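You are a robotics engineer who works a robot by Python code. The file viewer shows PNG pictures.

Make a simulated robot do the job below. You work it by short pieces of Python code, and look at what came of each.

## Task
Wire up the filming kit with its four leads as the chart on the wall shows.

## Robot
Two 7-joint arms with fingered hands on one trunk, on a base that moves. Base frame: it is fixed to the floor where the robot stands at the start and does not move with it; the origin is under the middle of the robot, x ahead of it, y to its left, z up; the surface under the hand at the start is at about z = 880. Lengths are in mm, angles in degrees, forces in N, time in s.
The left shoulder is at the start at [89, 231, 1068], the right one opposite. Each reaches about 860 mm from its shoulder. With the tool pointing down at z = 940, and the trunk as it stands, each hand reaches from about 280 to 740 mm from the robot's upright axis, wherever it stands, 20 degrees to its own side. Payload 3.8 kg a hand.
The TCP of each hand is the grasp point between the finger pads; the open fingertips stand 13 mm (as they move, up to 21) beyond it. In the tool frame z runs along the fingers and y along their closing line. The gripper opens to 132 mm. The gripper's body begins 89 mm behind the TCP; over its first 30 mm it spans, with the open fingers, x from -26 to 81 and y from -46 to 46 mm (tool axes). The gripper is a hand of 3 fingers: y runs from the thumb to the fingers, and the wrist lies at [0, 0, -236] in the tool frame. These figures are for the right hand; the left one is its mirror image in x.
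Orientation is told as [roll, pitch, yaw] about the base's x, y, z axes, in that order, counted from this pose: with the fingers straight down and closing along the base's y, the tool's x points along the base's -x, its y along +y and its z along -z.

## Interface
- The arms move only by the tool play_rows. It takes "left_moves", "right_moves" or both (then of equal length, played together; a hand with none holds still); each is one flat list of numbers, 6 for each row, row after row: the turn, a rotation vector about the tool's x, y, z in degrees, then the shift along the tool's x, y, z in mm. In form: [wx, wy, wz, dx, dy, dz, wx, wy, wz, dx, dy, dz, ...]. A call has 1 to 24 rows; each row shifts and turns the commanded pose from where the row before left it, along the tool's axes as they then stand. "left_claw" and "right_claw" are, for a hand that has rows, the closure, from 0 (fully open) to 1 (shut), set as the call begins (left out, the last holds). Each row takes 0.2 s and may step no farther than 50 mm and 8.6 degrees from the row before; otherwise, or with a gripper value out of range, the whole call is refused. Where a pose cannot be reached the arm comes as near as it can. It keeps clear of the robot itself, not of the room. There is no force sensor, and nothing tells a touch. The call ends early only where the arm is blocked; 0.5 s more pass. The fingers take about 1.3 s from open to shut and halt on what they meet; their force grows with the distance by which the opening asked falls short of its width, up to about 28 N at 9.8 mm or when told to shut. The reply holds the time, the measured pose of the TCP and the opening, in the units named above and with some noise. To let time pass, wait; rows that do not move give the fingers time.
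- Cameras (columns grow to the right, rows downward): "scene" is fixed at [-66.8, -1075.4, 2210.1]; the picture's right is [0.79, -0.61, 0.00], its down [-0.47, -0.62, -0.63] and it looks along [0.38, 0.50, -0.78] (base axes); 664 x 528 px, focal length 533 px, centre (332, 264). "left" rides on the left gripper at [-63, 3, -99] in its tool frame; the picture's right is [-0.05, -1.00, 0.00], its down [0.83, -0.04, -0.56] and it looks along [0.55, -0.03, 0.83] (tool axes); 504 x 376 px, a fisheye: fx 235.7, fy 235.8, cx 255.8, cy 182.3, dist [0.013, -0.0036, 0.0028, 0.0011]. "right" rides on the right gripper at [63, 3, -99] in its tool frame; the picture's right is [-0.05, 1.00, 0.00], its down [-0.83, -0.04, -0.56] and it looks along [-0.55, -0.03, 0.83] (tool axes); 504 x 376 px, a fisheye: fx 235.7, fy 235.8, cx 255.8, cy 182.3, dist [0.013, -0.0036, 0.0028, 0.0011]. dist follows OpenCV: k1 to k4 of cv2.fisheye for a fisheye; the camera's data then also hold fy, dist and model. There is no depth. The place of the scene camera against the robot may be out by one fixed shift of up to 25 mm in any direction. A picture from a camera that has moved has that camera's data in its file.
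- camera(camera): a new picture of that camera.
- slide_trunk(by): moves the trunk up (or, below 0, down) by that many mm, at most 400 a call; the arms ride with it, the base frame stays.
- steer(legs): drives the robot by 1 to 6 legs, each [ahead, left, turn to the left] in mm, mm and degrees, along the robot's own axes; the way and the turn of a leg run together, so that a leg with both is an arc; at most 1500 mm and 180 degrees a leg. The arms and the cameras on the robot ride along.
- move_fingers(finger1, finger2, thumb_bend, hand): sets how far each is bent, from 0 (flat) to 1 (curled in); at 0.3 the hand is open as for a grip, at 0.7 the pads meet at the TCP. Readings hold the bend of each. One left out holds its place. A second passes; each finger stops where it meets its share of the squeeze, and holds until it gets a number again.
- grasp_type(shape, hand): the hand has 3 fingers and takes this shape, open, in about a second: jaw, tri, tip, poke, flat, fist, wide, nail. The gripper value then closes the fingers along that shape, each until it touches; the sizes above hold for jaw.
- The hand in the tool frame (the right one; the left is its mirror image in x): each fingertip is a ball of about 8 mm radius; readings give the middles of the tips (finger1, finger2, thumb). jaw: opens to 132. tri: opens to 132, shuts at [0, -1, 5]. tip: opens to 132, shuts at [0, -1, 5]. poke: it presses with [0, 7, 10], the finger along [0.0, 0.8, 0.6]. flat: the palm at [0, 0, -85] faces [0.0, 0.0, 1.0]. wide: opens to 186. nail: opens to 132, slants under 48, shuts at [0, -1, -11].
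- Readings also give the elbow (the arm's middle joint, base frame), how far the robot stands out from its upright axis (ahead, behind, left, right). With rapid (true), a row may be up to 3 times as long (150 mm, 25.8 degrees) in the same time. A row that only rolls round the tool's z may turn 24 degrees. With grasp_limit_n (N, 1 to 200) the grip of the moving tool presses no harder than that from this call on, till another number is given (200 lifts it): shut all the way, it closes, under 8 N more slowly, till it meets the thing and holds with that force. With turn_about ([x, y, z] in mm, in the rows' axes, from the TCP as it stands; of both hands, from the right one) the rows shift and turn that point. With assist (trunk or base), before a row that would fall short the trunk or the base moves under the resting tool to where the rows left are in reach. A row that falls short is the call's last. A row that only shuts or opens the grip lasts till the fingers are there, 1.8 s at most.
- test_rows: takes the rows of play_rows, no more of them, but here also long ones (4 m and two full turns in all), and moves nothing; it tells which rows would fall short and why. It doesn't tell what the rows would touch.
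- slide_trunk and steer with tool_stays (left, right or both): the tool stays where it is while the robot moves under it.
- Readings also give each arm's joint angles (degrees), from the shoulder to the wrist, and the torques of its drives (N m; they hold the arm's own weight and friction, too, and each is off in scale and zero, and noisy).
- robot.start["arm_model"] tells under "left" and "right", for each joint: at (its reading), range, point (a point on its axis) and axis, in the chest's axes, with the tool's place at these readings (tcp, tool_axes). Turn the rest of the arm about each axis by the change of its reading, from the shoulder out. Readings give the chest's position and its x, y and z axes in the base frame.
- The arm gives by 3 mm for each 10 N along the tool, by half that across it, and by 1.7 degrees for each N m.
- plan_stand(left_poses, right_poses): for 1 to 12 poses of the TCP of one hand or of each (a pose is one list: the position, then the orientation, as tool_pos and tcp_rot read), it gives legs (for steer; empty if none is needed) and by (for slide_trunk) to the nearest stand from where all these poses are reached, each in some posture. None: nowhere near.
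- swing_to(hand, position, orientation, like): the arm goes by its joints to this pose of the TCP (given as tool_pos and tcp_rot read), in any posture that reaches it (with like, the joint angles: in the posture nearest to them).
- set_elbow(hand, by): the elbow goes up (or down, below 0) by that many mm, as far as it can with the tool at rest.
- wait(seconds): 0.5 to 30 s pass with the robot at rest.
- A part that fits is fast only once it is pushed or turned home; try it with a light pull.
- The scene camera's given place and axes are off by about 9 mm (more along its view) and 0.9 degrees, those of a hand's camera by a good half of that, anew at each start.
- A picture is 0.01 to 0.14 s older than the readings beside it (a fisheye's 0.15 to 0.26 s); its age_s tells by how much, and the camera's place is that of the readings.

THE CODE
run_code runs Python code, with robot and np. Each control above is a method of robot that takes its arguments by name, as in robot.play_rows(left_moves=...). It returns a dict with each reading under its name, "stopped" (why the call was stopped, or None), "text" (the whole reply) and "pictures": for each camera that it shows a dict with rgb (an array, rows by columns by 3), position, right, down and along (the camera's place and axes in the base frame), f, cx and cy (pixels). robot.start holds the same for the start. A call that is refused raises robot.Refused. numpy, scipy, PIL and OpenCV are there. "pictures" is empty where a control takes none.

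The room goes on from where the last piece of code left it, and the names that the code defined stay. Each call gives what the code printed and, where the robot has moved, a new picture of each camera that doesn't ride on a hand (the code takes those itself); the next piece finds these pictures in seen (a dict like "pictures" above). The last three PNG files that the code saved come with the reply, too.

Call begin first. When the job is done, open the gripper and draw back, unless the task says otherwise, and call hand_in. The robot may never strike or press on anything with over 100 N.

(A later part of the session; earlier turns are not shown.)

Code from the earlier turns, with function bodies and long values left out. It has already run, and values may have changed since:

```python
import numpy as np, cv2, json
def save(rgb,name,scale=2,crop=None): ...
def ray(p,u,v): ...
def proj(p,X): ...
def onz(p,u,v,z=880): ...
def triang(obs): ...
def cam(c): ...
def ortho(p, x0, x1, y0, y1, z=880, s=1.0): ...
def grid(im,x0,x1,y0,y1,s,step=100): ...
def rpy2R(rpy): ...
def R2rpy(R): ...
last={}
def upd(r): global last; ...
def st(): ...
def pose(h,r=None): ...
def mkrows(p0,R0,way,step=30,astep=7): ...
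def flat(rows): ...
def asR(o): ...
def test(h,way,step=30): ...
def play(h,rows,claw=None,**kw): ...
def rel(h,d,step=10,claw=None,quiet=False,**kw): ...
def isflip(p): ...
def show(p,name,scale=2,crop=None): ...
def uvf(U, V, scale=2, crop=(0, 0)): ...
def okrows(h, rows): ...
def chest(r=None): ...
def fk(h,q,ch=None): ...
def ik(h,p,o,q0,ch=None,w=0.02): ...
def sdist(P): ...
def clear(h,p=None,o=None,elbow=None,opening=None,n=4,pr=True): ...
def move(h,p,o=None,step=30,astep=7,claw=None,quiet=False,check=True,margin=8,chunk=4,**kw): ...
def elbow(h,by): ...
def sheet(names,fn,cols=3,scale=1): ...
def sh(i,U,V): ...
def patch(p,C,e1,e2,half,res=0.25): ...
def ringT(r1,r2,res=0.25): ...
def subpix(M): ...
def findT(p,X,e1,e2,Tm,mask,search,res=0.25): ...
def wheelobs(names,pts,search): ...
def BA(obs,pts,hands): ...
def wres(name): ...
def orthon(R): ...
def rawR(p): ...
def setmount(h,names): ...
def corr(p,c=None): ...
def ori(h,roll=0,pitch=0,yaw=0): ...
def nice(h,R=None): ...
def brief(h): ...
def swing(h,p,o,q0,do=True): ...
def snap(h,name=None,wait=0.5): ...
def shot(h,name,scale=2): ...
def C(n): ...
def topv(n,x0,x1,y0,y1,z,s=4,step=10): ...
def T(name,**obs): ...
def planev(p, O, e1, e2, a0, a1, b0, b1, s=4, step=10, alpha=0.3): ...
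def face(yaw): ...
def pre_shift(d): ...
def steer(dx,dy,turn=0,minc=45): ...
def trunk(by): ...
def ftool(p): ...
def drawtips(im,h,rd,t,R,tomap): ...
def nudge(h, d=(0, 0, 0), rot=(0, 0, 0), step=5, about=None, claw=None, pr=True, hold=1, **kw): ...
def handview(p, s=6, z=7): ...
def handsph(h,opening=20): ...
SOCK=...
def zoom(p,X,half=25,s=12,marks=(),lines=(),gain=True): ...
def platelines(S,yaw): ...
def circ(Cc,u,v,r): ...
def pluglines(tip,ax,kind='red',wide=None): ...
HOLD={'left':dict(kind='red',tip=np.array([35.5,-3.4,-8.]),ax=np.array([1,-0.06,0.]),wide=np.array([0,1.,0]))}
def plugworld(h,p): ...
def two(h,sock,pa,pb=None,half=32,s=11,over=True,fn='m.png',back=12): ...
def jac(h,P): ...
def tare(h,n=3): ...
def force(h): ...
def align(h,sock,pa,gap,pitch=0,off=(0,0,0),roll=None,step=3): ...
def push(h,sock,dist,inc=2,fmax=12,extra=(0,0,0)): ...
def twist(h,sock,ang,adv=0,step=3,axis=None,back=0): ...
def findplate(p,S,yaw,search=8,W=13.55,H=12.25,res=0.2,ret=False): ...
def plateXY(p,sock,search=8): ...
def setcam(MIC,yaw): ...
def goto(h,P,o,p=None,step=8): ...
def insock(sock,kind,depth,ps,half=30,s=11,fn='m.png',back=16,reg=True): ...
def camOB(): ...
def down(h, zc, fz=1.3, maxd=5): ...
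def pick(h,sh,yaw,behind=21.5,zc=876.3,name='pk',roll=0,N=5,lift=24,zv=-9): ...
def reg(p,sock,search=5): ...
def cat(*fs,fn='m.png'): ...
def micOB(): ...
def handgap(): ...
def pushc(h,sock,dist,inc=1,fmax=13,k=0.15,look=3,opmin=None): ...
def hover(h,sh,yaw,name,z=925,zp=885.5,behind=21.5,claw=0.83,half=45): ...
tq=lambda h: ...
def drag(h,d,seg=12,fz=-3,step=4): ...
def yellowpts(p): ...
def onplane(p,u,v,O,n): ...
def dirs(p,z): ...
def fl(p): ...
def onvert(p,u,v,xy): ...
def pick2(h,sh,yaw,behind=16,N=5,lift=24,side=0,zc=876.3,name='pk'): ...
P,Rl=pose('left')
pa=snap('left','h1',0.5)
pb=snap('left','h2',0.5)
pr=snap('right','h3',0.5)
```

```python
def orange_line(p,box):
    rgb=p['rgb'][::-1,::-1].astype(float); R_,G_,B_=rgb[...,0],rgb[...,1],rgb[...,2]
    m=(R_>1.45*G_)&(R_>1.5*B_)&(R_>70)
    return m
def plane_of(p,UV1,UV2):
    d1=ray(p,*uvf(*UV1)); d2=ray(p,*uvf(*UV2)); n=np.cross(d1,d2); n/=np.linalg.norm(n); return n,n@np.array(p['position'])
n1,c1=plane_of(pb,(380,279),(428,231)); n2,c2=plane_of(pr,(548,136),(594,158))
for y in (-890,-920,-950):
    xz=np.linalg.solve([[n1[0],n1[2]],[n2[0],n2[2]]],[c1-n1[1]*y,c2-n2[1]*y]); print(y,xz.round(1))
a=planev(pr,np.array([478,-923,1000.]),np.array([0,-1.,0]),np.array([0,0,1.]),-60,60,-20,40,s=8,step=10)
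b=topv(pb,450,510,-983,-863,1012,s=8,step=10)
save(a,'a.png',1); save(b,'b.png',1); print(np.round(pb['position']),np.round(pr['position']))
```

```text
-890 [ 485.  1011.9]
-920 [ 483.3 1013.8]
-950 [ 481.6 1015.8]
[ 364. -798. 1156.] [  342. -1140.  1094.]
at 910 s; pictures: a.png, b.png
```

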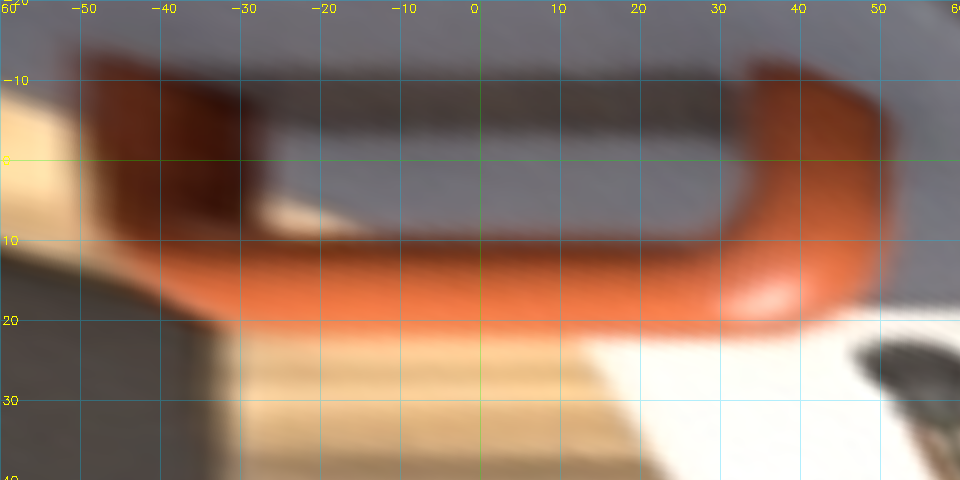

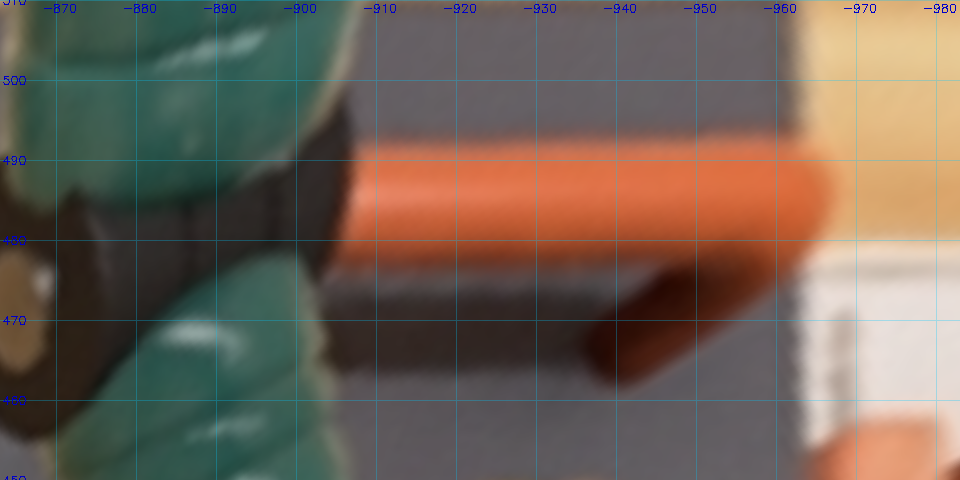

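```python
move('left',[482,-893,1038],ori('left',0,0,-93.5),step=12,margin=3)
pb=snap('left','h4',0.7); pr=snap('right','h5',0.5)
save(handview(pb,9,-8.8),'m.png',1)
save(topv(pb,450,510,-983,-863,1013,s=8,step=10),'b.png',1); print(np.round(pb['position'],1),ftool(pb)[0])
save(zoom(pr,[482,-905,1030],half=40,s=9)[0],'a.png',1)
```

```text
left pos [481.4, -893.2, 1038.6] ori [ -0.2   0.  -93.6] open 6.3 q [131.6, 34.8, -92.9, 74.1, 117.9, -85.6, -119.9] elb [325.7, -637.9, 1283.7] t 912.7
 clear [(15, ('tip', 'bathandle')), (26, ('fing', 'bathandle')), (54, ('tip', 'battery'))]
[ 479.3 -821.8 1139.6] [ 480.8 -893.2 1038.1]
at 914 s; pictures: scene, m.png, b.png, a.png
```

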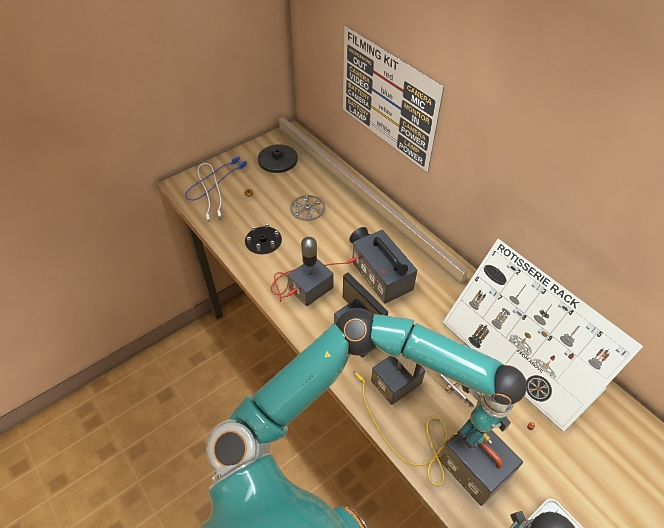

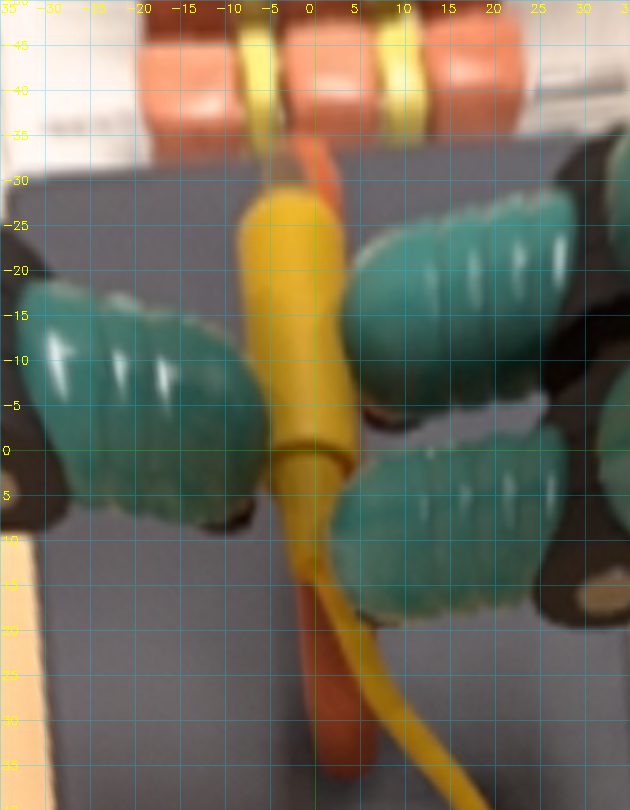

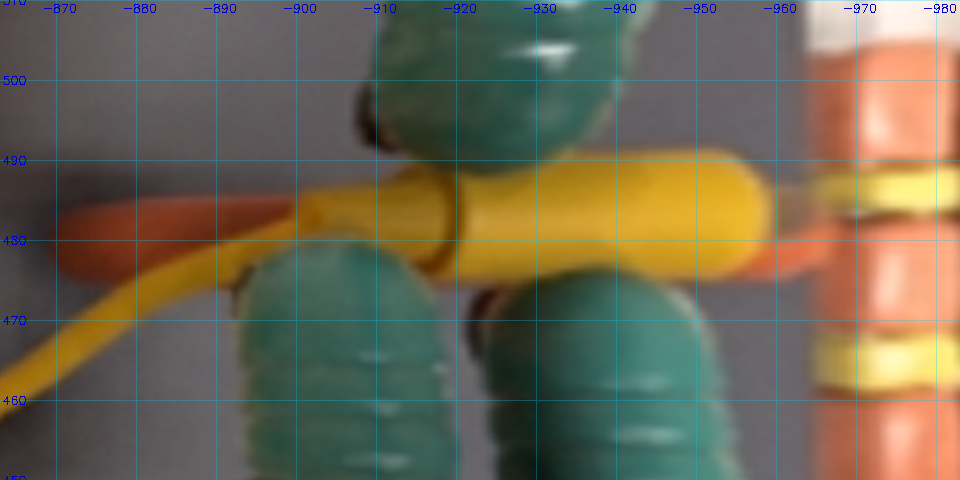

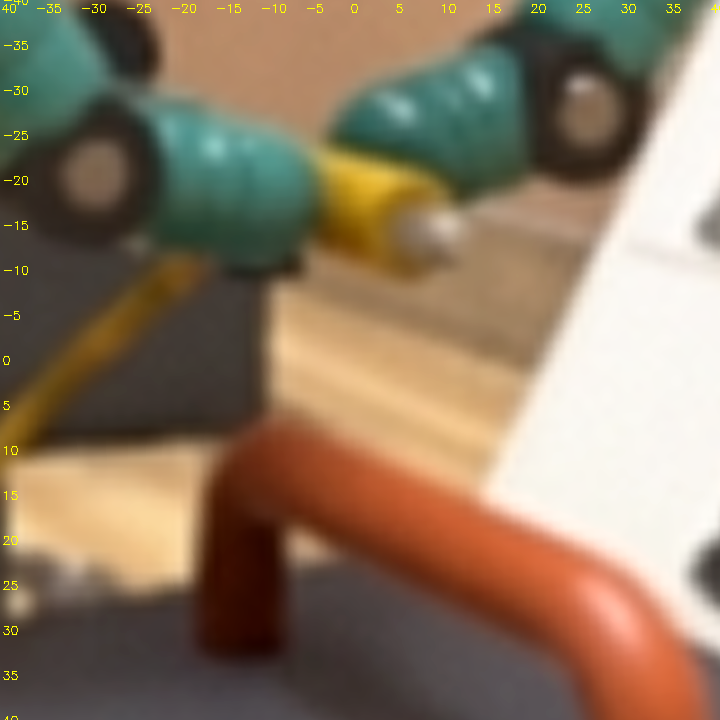

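```python
goto('left',[479.3,-899,1021],ori('left',0,0,-93.5),p=pb)
p0=snap('left','h6',0.7); print(ftool(p0)[0])
tare('left')
for i in range(7):
    nudge('left',(0,0,-1),pr=False,hold=1); F=force('left')
    print(i,last['left_tool_pos'],F.round(1),last['left_opening'])
    if abs(F[2])>1.5: break
pb=snap('left','h4',0.5); pr=snap('right','h5',0.5)
save(np.hstack([handview(p0,8,-8.8),handview(pb,8,-8.8)]),'m.png',1)
save(zoom(pr,[480,-910,1025],half=30,s=12)[0],'a.png',1)
```

```text
[ 479.7 -898.3 1021.2]
0 [479.7, -898.8, 1021.1] [ 0.2 -0.3 -0.7] 6.3
1 [480.0, -899.0, 1019.6] [ 0.2 -0.3 -0.6] 6.3
2 [479.3, -898.4, 1018.9] [ 0.4 -0.4 -0.5] 6.3
3 [479.2, -898.7, 1017.6] [-0.2  0.1 -0.7] 6.3
4 [479.3, -898.7, 1017.2] [-0.1 -0.1 -2.7] 6.6
at 921 s; pictures: scene, m.png, a.png
```

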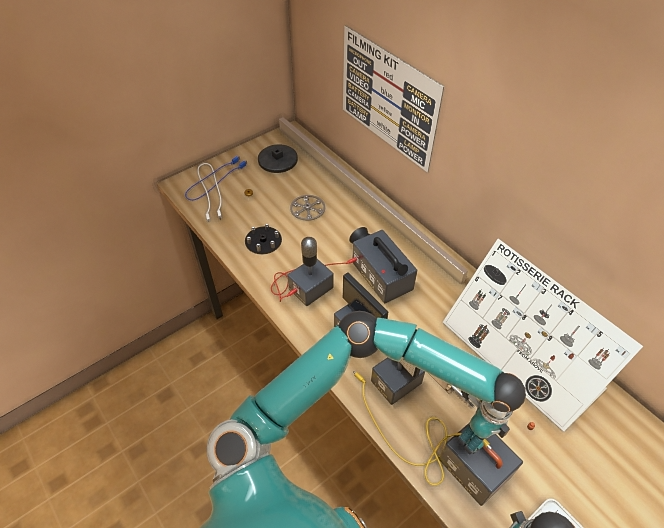

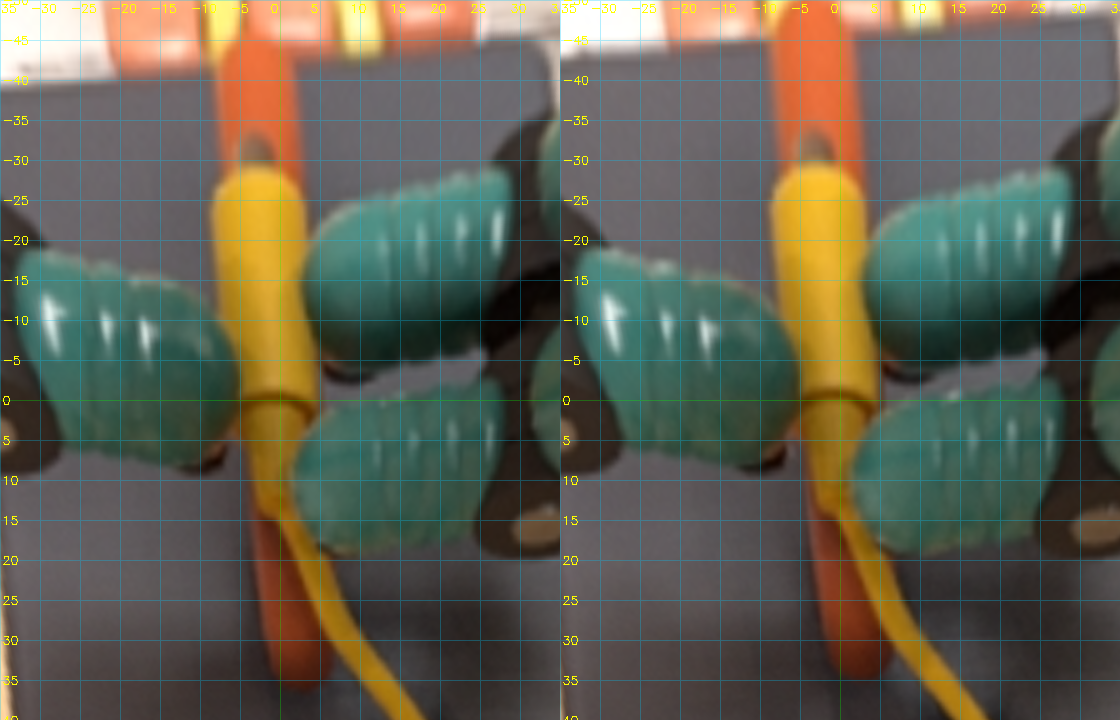

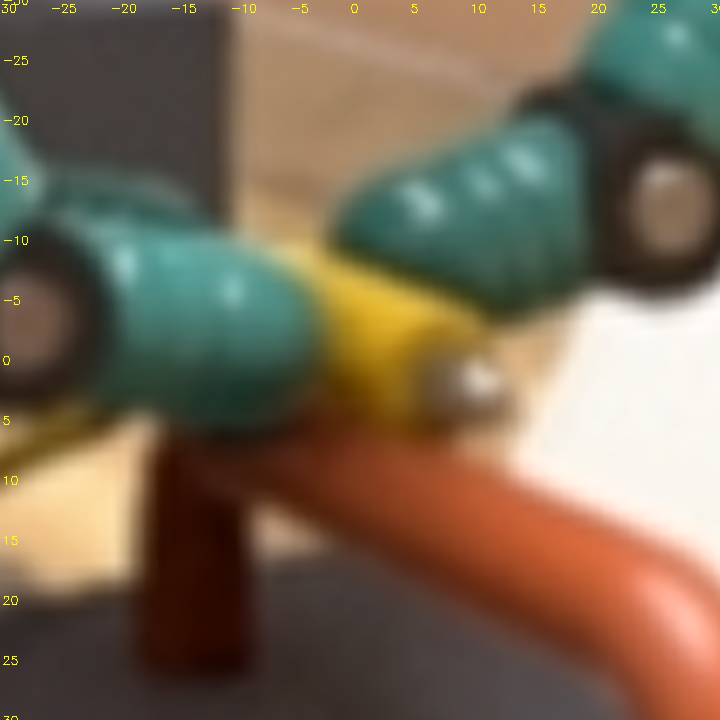

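```python
ims=[handview(p0,6,-8.8)]
for i in range(3):
    nudge('left',(0,0,-0.9),pr=False,hold=1); F=force('left')
    print(i,last['left_tool_pos'],F.round(1),last['left_opening'],last['left_fingertips'])
    pb=snap('left','h4',0.5); ims.append(handview(pb,6,-8.8))
    if abs(F[2])>9: break
save(np.hstack([im[:,90:330] for im in ims]),'m.png',1.5 if False else 1)
pr=snap('right','h5',0.5)
save(zoom(pr,[480,-910,1025],half=30,s=12)[0],'a.png',1)
```

```text
0 [480.8, -899.4, 1016.3] [-0.5 -0.1 -4.1] 6.9 [[-12.3, 9.5, -11.9], [12.4, 10.0, -11.5], [-0.1, -13.6, -13.2]]
1 [480.9, -899.4, 1016.1] [-0.5 -0.3 -4.8] 7.0 [[-12.3, 9.5, -11.9], [12.4, 10.0, -11.5], [-0.1, -13.6, -13.2]]
2 [481.2, -898.8, 1016.1] [ 0.  -0.5 -6.6] 7.0 [[-12.3, 9.5, -11.9], [12.4, 10.0, -11.5], [-0.1, -13.6, -13.2]]
at 925 s; pictures: scene, m.png, a.png
```

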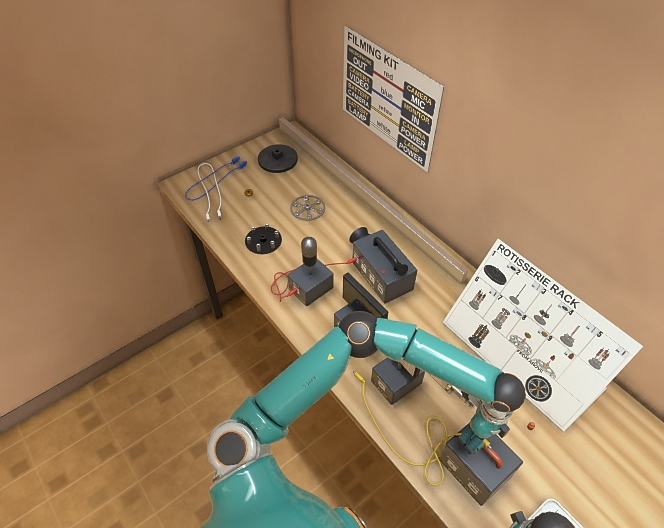

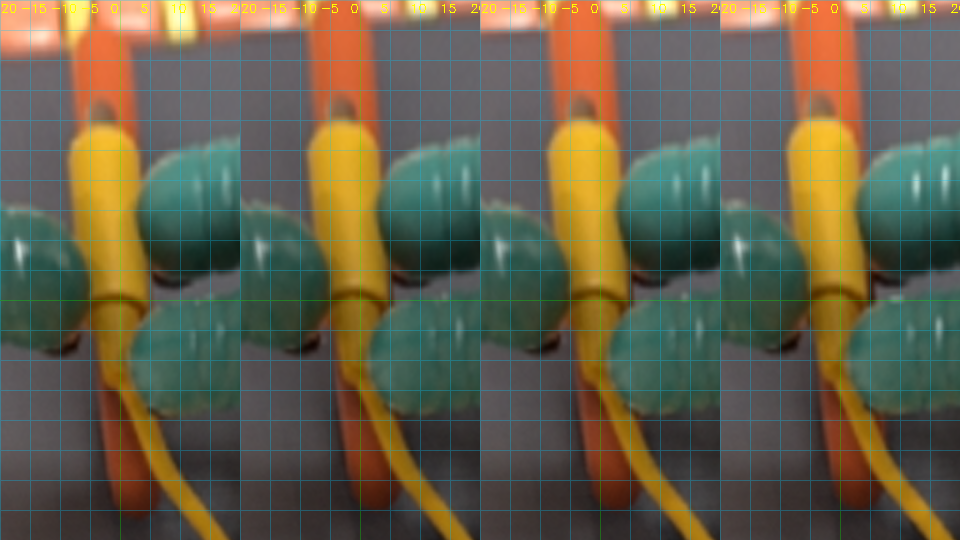

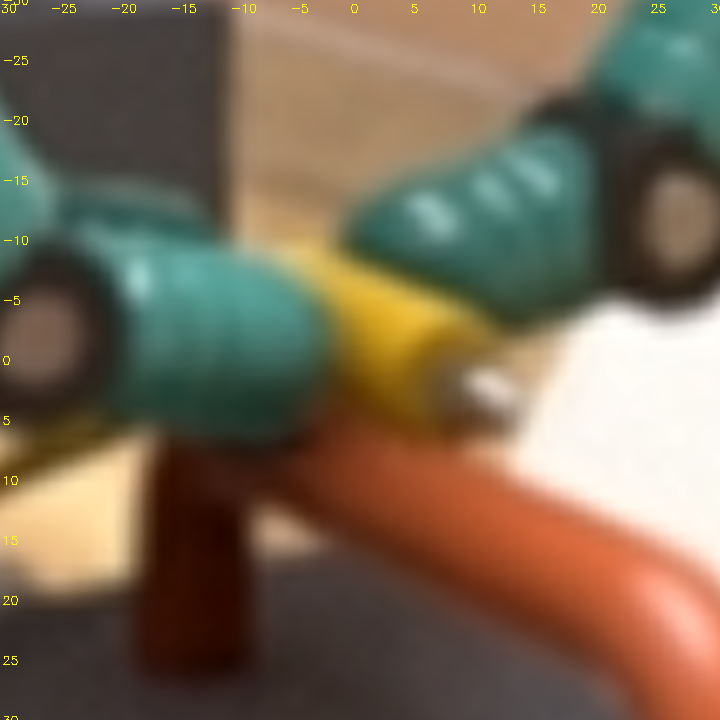

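```python
nudge('left',(0,0,22),step=6)
move('left',[400,-880,1035],ori('left',0,0,-50),step=12,margin=3)
pb=snap('left','h7',0.7); pr=snap('right','h8',0.5)
HOLD['left']=dict(kind='yellow',tip=np.array([32.0,-3.4,-10.5]),ax=np.array([1,-0.07,0])/np.linalg.norm([1,-0.07,0]),wide=np.array([0,1.,0]))
def held(h,pa,pb=None,half=28,s=12,fn='m.png'):
    t,R=ftool(pa); H=HOLD[h]; tip=t+R@H['tip']; ax=R@H['ax']; w=R@H['wide']
    L=pluglines(tip,ax,H['kind'],w)
    ims=[zoom(p,tip-ax*20,half=half,s=s,lines=L)[0] for p in (pa,pb) if p is not None]
    save(np.hstack(ims),fn,1)
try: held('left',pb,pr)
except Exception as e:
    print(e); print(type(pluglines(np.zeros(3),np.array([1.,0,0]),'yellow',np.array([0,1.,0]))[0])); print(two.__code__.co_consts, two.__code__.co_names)
print(last['left_opening'],last['left_fingertips'])
```

```text
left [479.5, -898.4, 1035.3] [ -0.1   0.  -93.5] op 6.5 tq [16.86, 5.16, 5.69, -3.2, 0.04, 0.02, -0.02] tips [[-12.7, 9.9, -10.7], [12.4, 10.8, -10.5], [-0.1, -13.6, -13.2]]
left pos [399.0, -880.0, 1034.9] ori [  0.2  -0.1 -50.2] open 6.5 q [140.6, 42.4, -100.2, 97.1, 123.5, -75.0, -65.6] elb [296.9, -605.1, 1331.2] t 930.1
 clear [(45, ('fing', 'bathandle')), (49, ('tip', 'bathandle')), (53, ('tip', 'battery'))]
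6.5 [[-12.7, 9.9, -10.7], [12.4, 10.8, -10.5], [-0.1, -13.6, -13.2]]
at 931 s; pictures: scene, m.png
```

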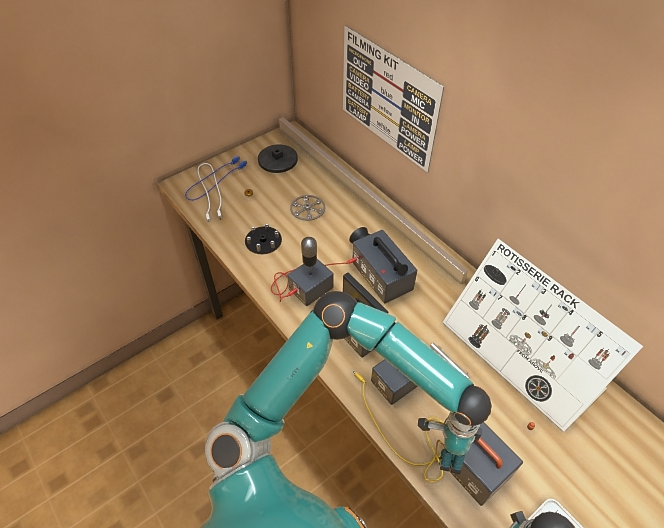

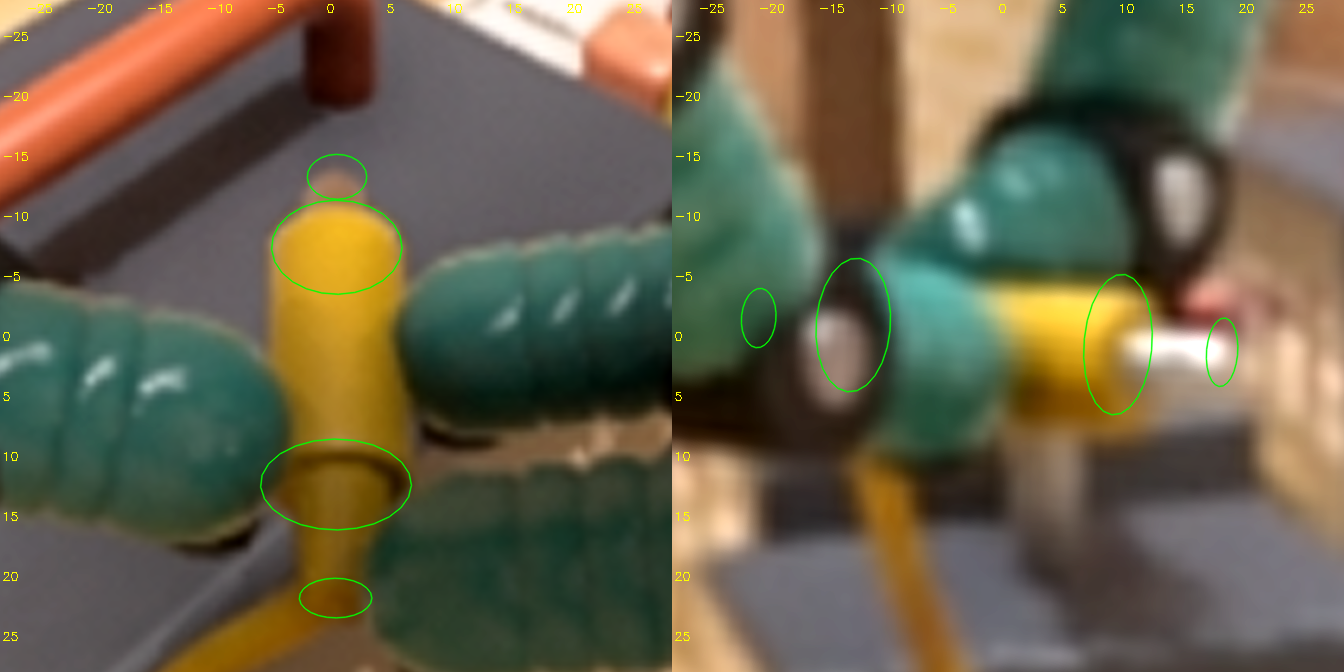

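```python
save(np.hstack([handview(C('yr'),12,-8.8)[180:860,250:600],handview(p0,12,-8.8)[180:860,250:600],handview(C('h4'),12,-8.8)[180:860,250:600],handview(pb,12,-8.8)[180:860,250:600]]),'m.png',1)
```

```text
at 931 s; pictures: m.png
```

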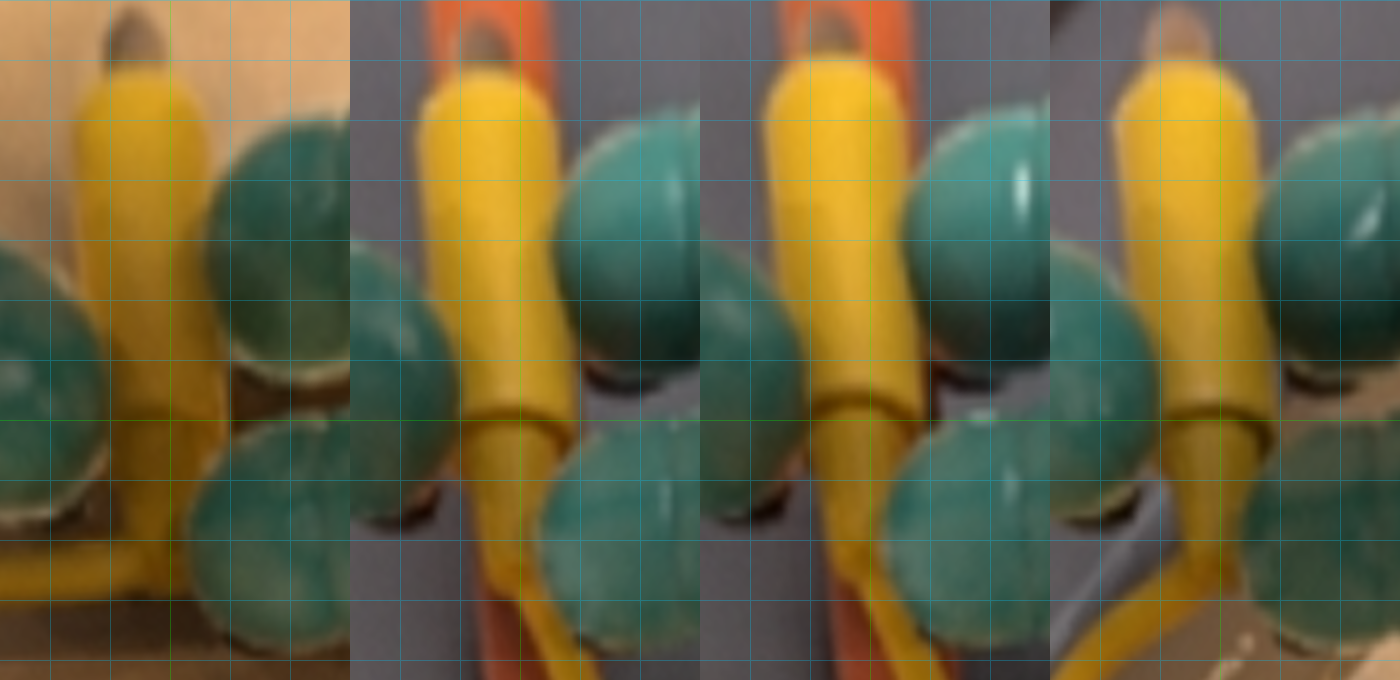

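```python
move('left',[479.5,-894,1034],ori('left',0,0,-93.5),step=12,margin=2)
goto('left',[479.3,-894,1020],ori('left',0,0,-93.5))
p0=snap('left','h6',0.7); print(ftool(p0)[0])
tare('left')
for i in range(6):
    nudge('left',(0,0,-1),pr=False,hold=1); F=force('left')
    print(i,last['left_tool_pos'],F.round(1),last['left_opening'])
    if abs(F[2])>1.6: break
nudge('left',claw=1.0,grasp_limit_n=1.5,hold=3); print(force('left'))
ims=[handview(p0,12,-8.8)]
for i in range(3):
    nudge('left',(0,0,-1),pr=False,hold=1); F=force('left')
    print(i,last['left_tool_pos'],F.round(1),last['left_opening'],last['left_fingertips'])
    pb=snap('left','h4',0.5); ims.append(handview(pb,12,-8.8))
    if abs(F[2])>7: break
save(np.hstack([im[130:860,250:600] for im in ims]),'m.png',1)
```

```text
left pos [481.1, -892.8, 1033.6] ori [  0.1   0.  -93.4] open 6.5 q [130.4, 34.7, -92.4, 74.5, 116.7, -85.0, -119.2] elb [328.8, -637.2, 1281.5] t 933.3
 clear [(10, ('tip', 'bathandle')), (22, ('fing', 'bathandle')), (49, ('tip', 'battery'))]
[ 480.1 -894.5 1020.1]
0 [479.8, -896.3, 1018.6] [ 0.2 -0.2 -0.7] 6.5
1 [479.5, -895.2, 1017.6] [ 0.2 -0.3 -0.8] 6.5
2 [479.0, -895.2, 1017.8] [ 0.3 -0.2 -0.5] 6.5
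3 [479.1, -895.1, 1017.3] [-0.2  0.1 -1.2] 7.0
4 [478.3, -895.1, 1017.3] [-0.1 -0.2 -2.6] 7.1
left [478.3, -895.2, 1017.4] [  0.    0.  -93.3] op 6.3 tq [15.32, 4.41, 4.73, -2.25, 0.08, 0.03, 0.01] tips [[-12.3, 9.1, -11.3], [12.4, 10.8, -10.5], [0.3, -13.0, -12.3]]
[-0.4  0.  -2.9]
0 [478.4, -895.3, 1017.2] [-0.5 -0.1 -4.3] 6.3 [[-12.3, 9.1, -11.3], [12.4, 10.8, -10.5], [0.3, -13.0, -12.3]]
1 [479.4, -894.7, 1015.1] [-0.7 -0.4 -5.7] 6.5 [[-12.3, 9.1, -11.3], [12.4, 10.8, -10.5], [0.6, -13.9, -11.3]]
2 [479.6, -894.7, 1014.8] [-0.6 -0.6 -6.3] 6.8 [[-12.3, 9.1, -11.3], [12.4, 10.8, -10.5], [0.6, -13.9, -11.3]]
at 943 s; pictures: scene, m.png
```

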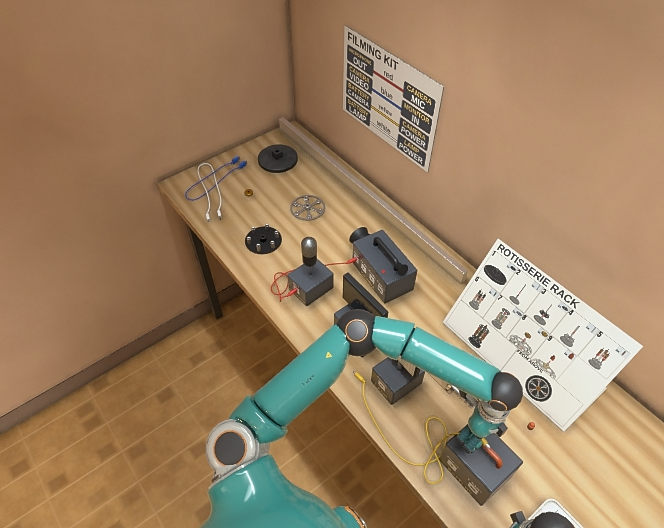

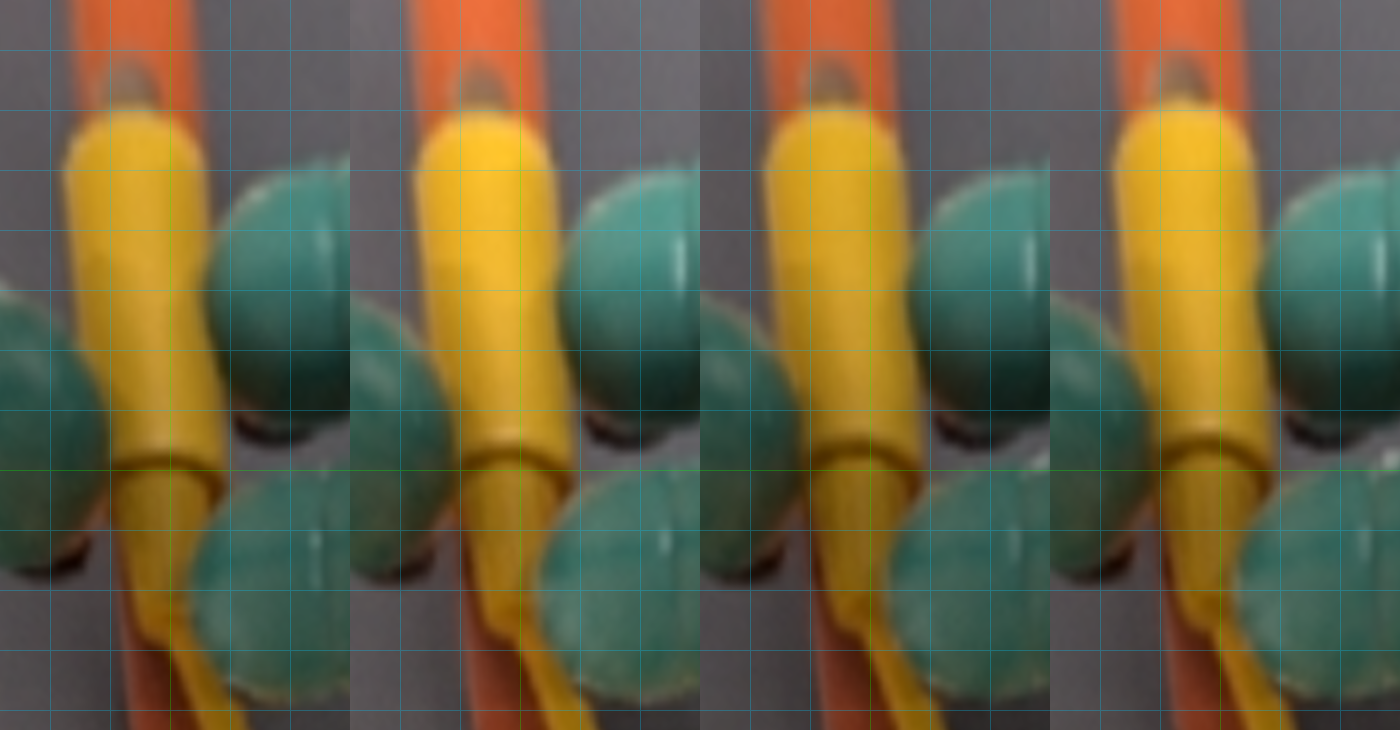

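```python
nudge('left',claw=1.0,grasp_limit_n=9,hold=4)
pa=snap('left','h4',0.5)
nudge('left',(0,0,22),step=6)
pb=snap('left','h7',0.5)
move('left',[400,-880,1035],ori('left',0,0,-50),step=12,margin=3)
pc=snap('left','h9',0.5); pr=snap('right','h8',0.5)
save(np.hstack([handview(p,12,-8.8)[130:860,250:600] for p in (p0,pa,pb,pc)]),'a.png',1)
held('left',pc,pr); print(last['left_opening'],last['left_fingertips'])
```

```text
left [479.7, -895.1, 1014.4] [  0.1  -0.1 -93.3] op 7.1 tq [14.18, 3.74, 4.48, -2.03, 0.22, 0.07, 0.0] tips [[-11.9, 8.7, -12.4], [11.8, 9.9, -11.0], [-0.6, -13.3, -13.0]]
left [479.0, -894.4, 1035.5] [  0.    0.  -93.4] op 6.4 tq [16.66, 5.59, 5.69, -3.17, 0.06, 0.04, -0.02] tips [[-11.9, 8.7, -12.4], [11.8, 9.9, -11.0], [-0.6, -13.3, -13.0]]
left pos [399.8, -880.5, 1032.8] ori [  0.2  -0.1 -50.5] open 6.4 q [140.6, 42.7, -99.5, 97.4, 123.0, -75.6, -65.3] elb [298.2, -603.8, 1329.1] t 948.4
 clear [(44, ('fing', 'bathandle')), (47, ('tip', 'bathandle')), (50, ('tip', 'battery'))]
6.4 [[-11.9, 8.7, -12.4], [11.8, 9.9, -11.0], [-0.6, -13.3, -13.0]]
at 949 s; pictures: scene, a.png, m.png
```

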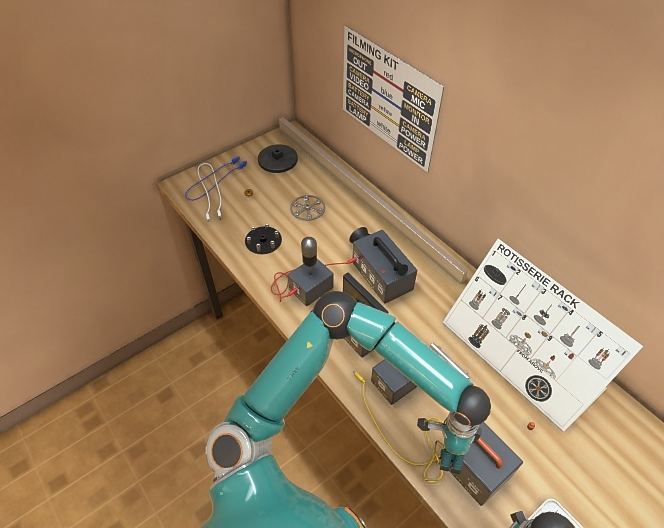

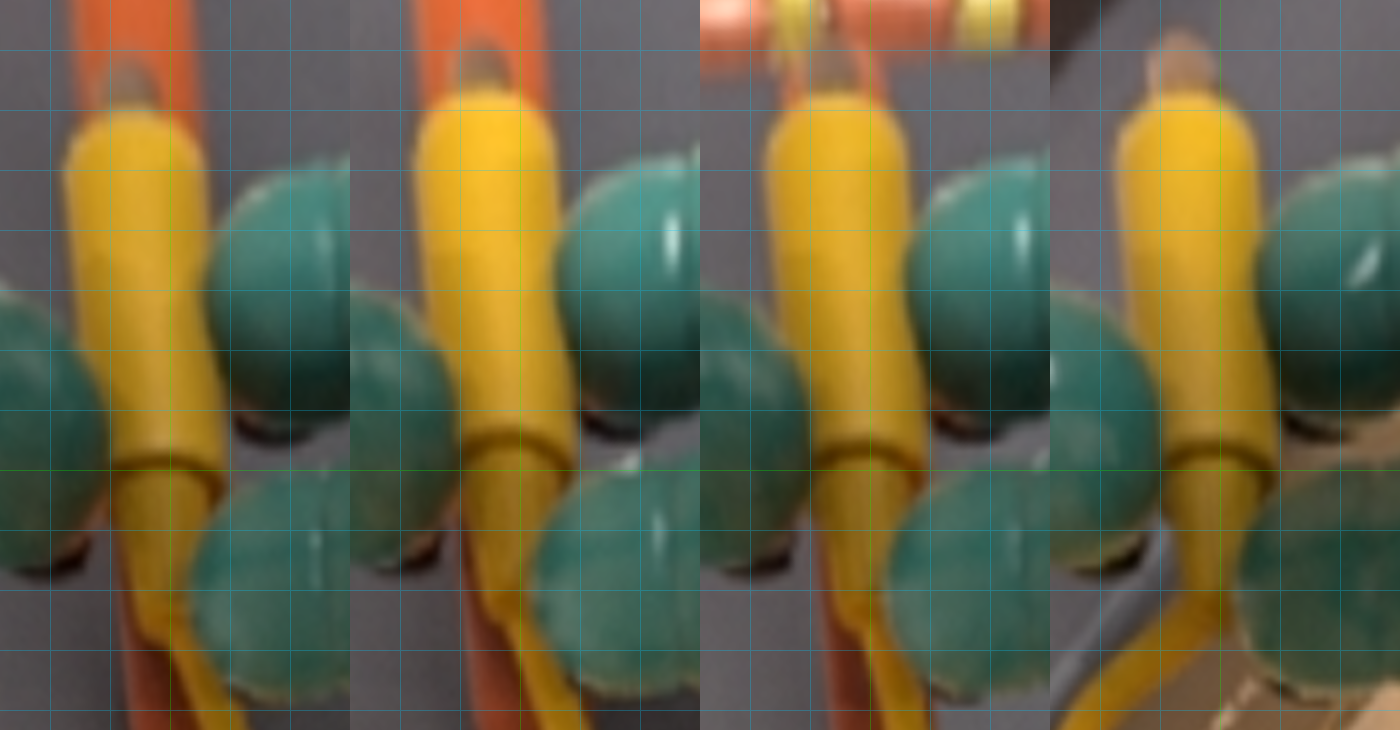

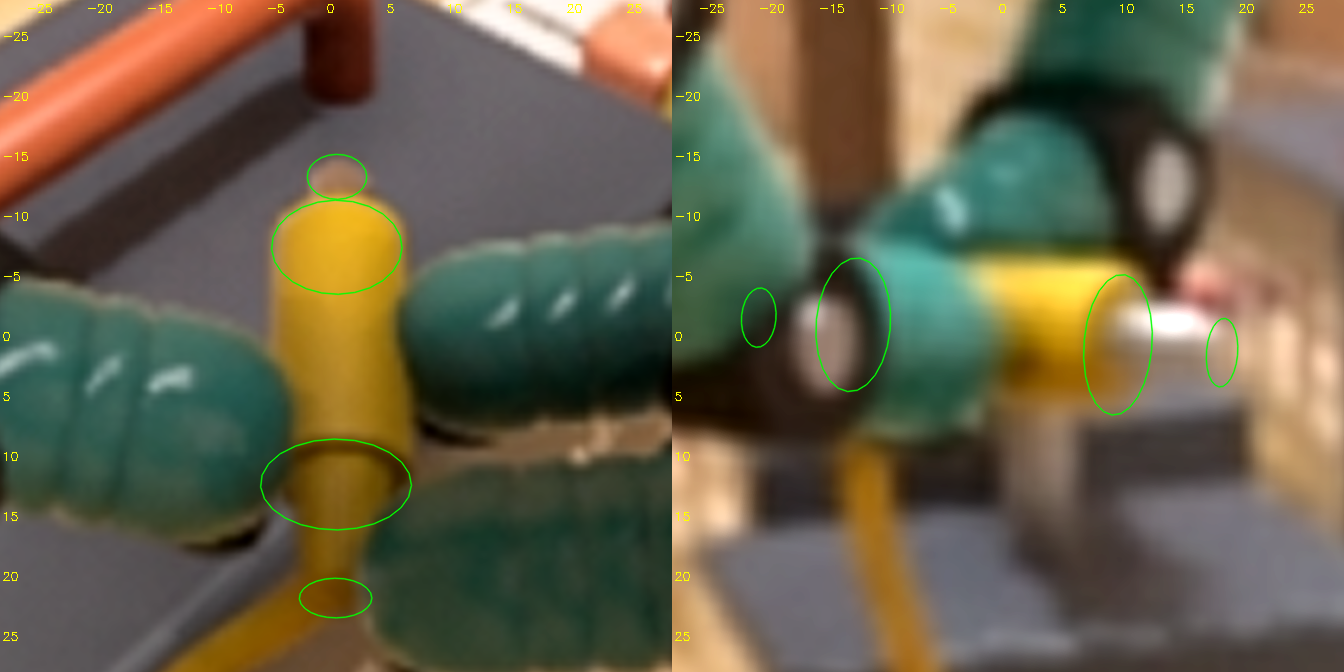

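```python
move('left',[365,-885,1000],ori('left',0,0,-15),step=15)
move('left',[375,-889,916],ori('left',0,0,-3.5),step=15)
move('right',[378,-1035,918],ori('right',0,-25,85),step=20)
handgap()
pa=snap('left','yp',0.5)
print(plateXY(pa,'BCAM'))
align('left','BCAM',pa,5.0)
pa=snap('left','yp',0.7); pr=snap('right','yo',0.5)
two('left','BCAM',pa,pr); print(last['left_opening'])
```

```text
left pos [365.1, -885.3, 1001.9] ori [ -0.1  -0.1 -15.2] open 6.4 q [145.1, 41.3, -106.5, 105.9, 124.8, -65.5, -25.8] elb [289.0, -616.0, 1346.5] t 950.9
 clear [(48, ('tip', 'battery')), (50, ('fing', 'battery')), (87, ('tip', 'bathandle'))]
left pos [376.6, -887.5, 916.4] ori [ 0.1  0.3 -3.6] open 6.4 q [138.9, 34.8, -113.7, 105.0, 118.8, -55.1, -12.5] elb [315.1, -644.6, 1311.7] t 952.6
 clear [(28, ('fing', 'battery')), (28, ('tip', 'battery')), (34, ('body', 'battery'))]
right pos [378.9, -1036.6, 916.9] ori [  0.1 -25.   85.1] open 72.0 q [106.5, 84.8, -91.8, 124.8, 108.0, -50.7, -119.9] elb [205.6, -1370.2, 1215.1] t 954.2
 clear [(28, ('fing', 'tray')), (30, ('tip', 'tray')), (39, ('tip', 'battery'))]
hand gap 79
BCAM shift [-0.5 -2.2] score 5.8 [ 425.8 -890.1  925.1]
[ 425.8 -890.1  925.1]
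shift [ 8.9 -4.6 -1. ] turn [ 0.  -0.2  0.3]
tip [ 415.6 -890.2  924.5] ax [1.0, 0.013, -0.004]
6.4
at 957 s; pictures: scene, m.png
```

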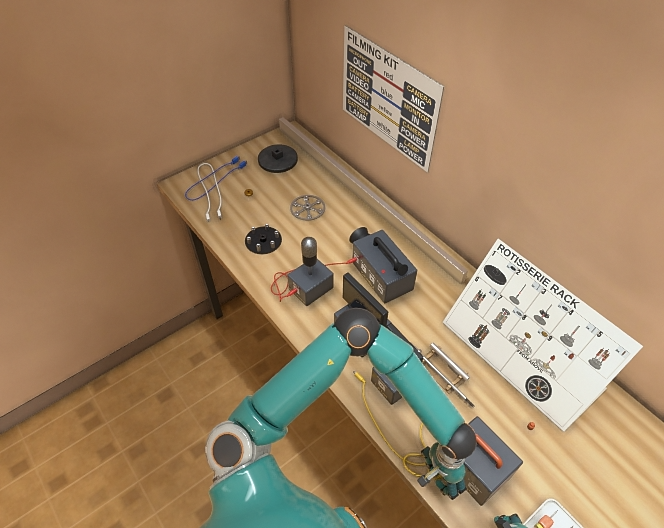

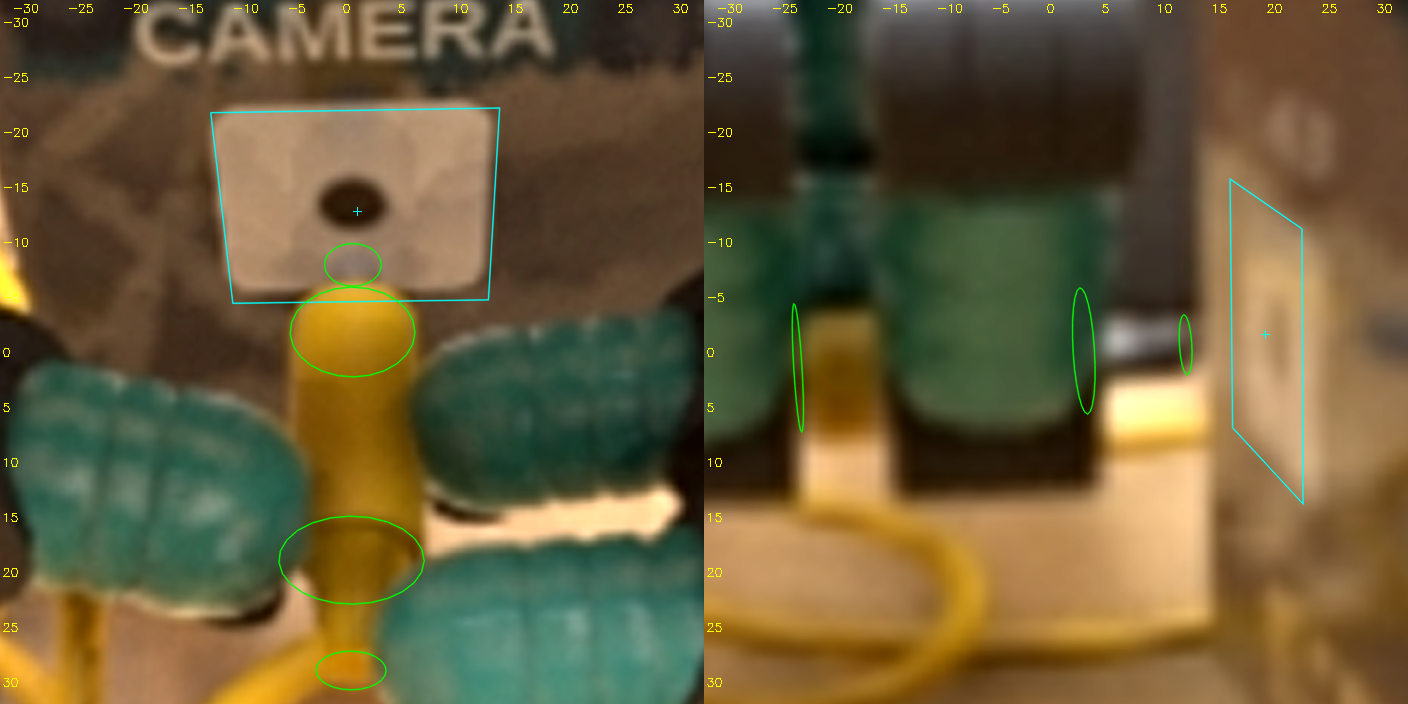

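```python
SOCK['BCAM']=(np.array([424.3,-890.3,924.4]),0.5)
move('right',[390,-1065,1060],ori('right',0,-5,60),claw=1.0,grasp_limit_n=200); 
move('right',[520,-1020,1050],ori('right',0,0,5)); handgap()
move('right',[515,-958,1035],ori('right',0,0,2),step=15,margin=3); handgap()
pr=snap('right','bt',0.5); show(pr,'a')
save(topv(pr,450,580,-1030,-850,988,s=5,step=10),'m.png',1)
print(last['left_opening'])
```

```text
right pos [388.2, -1062.3, 1059.5] ori [ 0.2 -4.9 60. ] open 2.8 q [131.1, 79.5, -89.6, 116.2, 116.3, -84.0, -87.5] elb [220.0, -1332.6, 1287.2] t 960.0
 clear [(101, ('tip', 'battery')), (108, ('fing', 'battery')), (114, ('tip', 'bathandle'))]
right pos [521.6, -1021.2, 1050.2] ori [ 0.2 -0.3  4.9] open 0.0 q [127.8, 54.5, -96.1, 78.8, 115.7, -86.9, -47.2] elb [298.8, -1226.7, 1284.9] t 962.2
 clear [(42, ('fing', 'bathandle')), (45, ('tip', 'bathandle')), (69, ('tip', 'battery'))]
hand gap 88
right pos [515.0, -958.5, 1034.5] ori [-0.3  0.1  2. ] open 0.0 q [130.1, 46.7, -97.2, 77.3, 117.3, -84.9, -38.6] elb [317.3, -1177.8, 1283.1] t 964.4
 clear [(17, ('tip', 'bathandle')), (21, ('fing', 'bathandle')), (50, ('tip', 'battery'))]
hand gap 29
6.4
at 965 s; pictures: scene, a.png, m.png
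```

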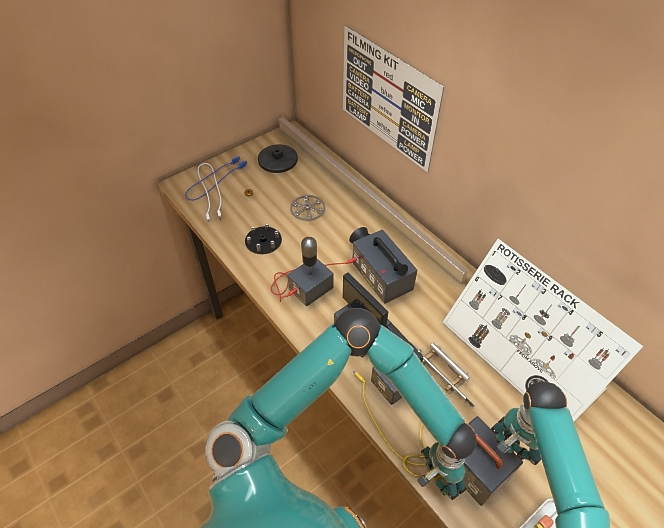

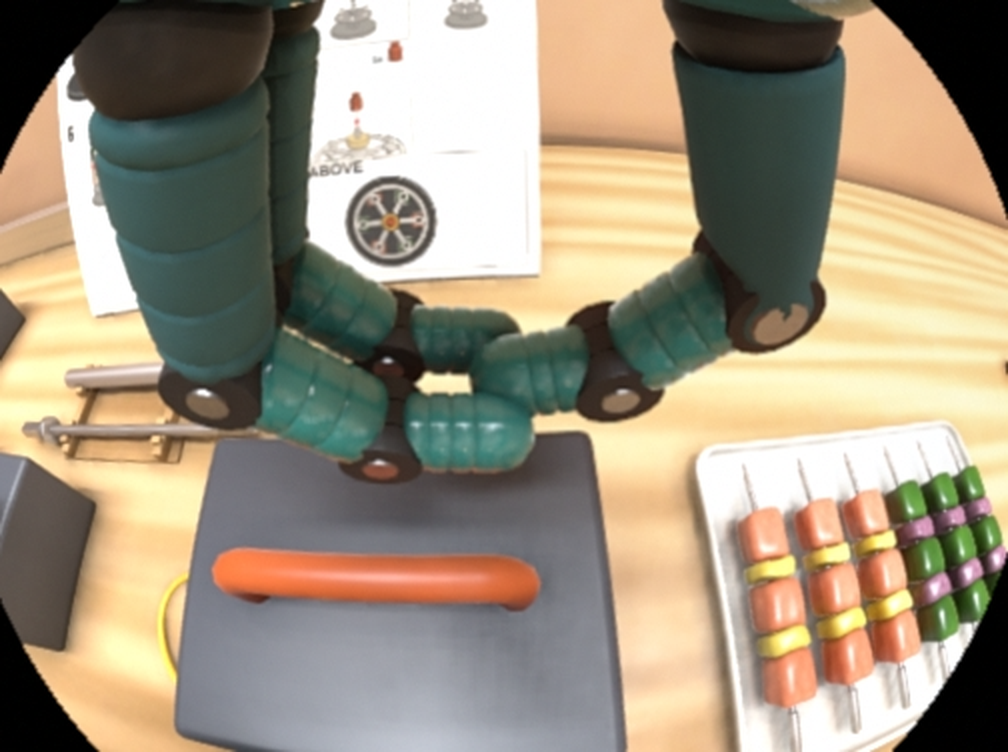

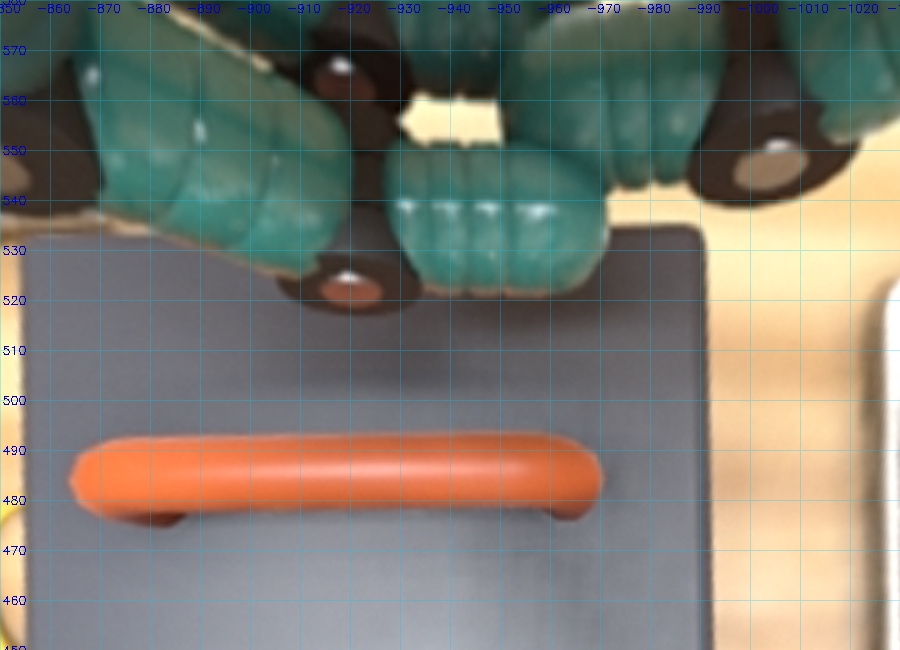

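```python
move('right',[517,-964,995],ori('right',0,0,6),step=10,margin=1); handgap()
tare('right')
for i in range(14):
    nudge('right',(0,0,-2),pr=False,hold=1); F=force('right')
    if abs(F[2])>16: break
print(i,last['right_tool_pos'],F.round(1)); handgap()
pa=snap('left','yp',0.5)
two('left','BCAM',pa); print(last['left_opening'])
```

```text
right pos [517.7, -964.0, 996.8] ori [-0.1 -0.2  6. ] open 0.0 q [126.0, 47.4, -97.1, 79.8, 114.0, -81.2, -41.5] elb [321.3, -1187.6, 1265.3] t 969.0
 clear [(6, ('fing', 'bathandle')), (8, ('tip', 'bathandle')), (12, ('tip', 'battery'))]
hand gap 44
11 [517.6, -961.6, 982.0] [ -0.1  -1.1 -18.6]
hand gap 50
tip [ 414.2 -890.6  924.9] ax [1.0, 0.012, -0.003]
6.4
at 978 s; pictures: scene, m.png
```

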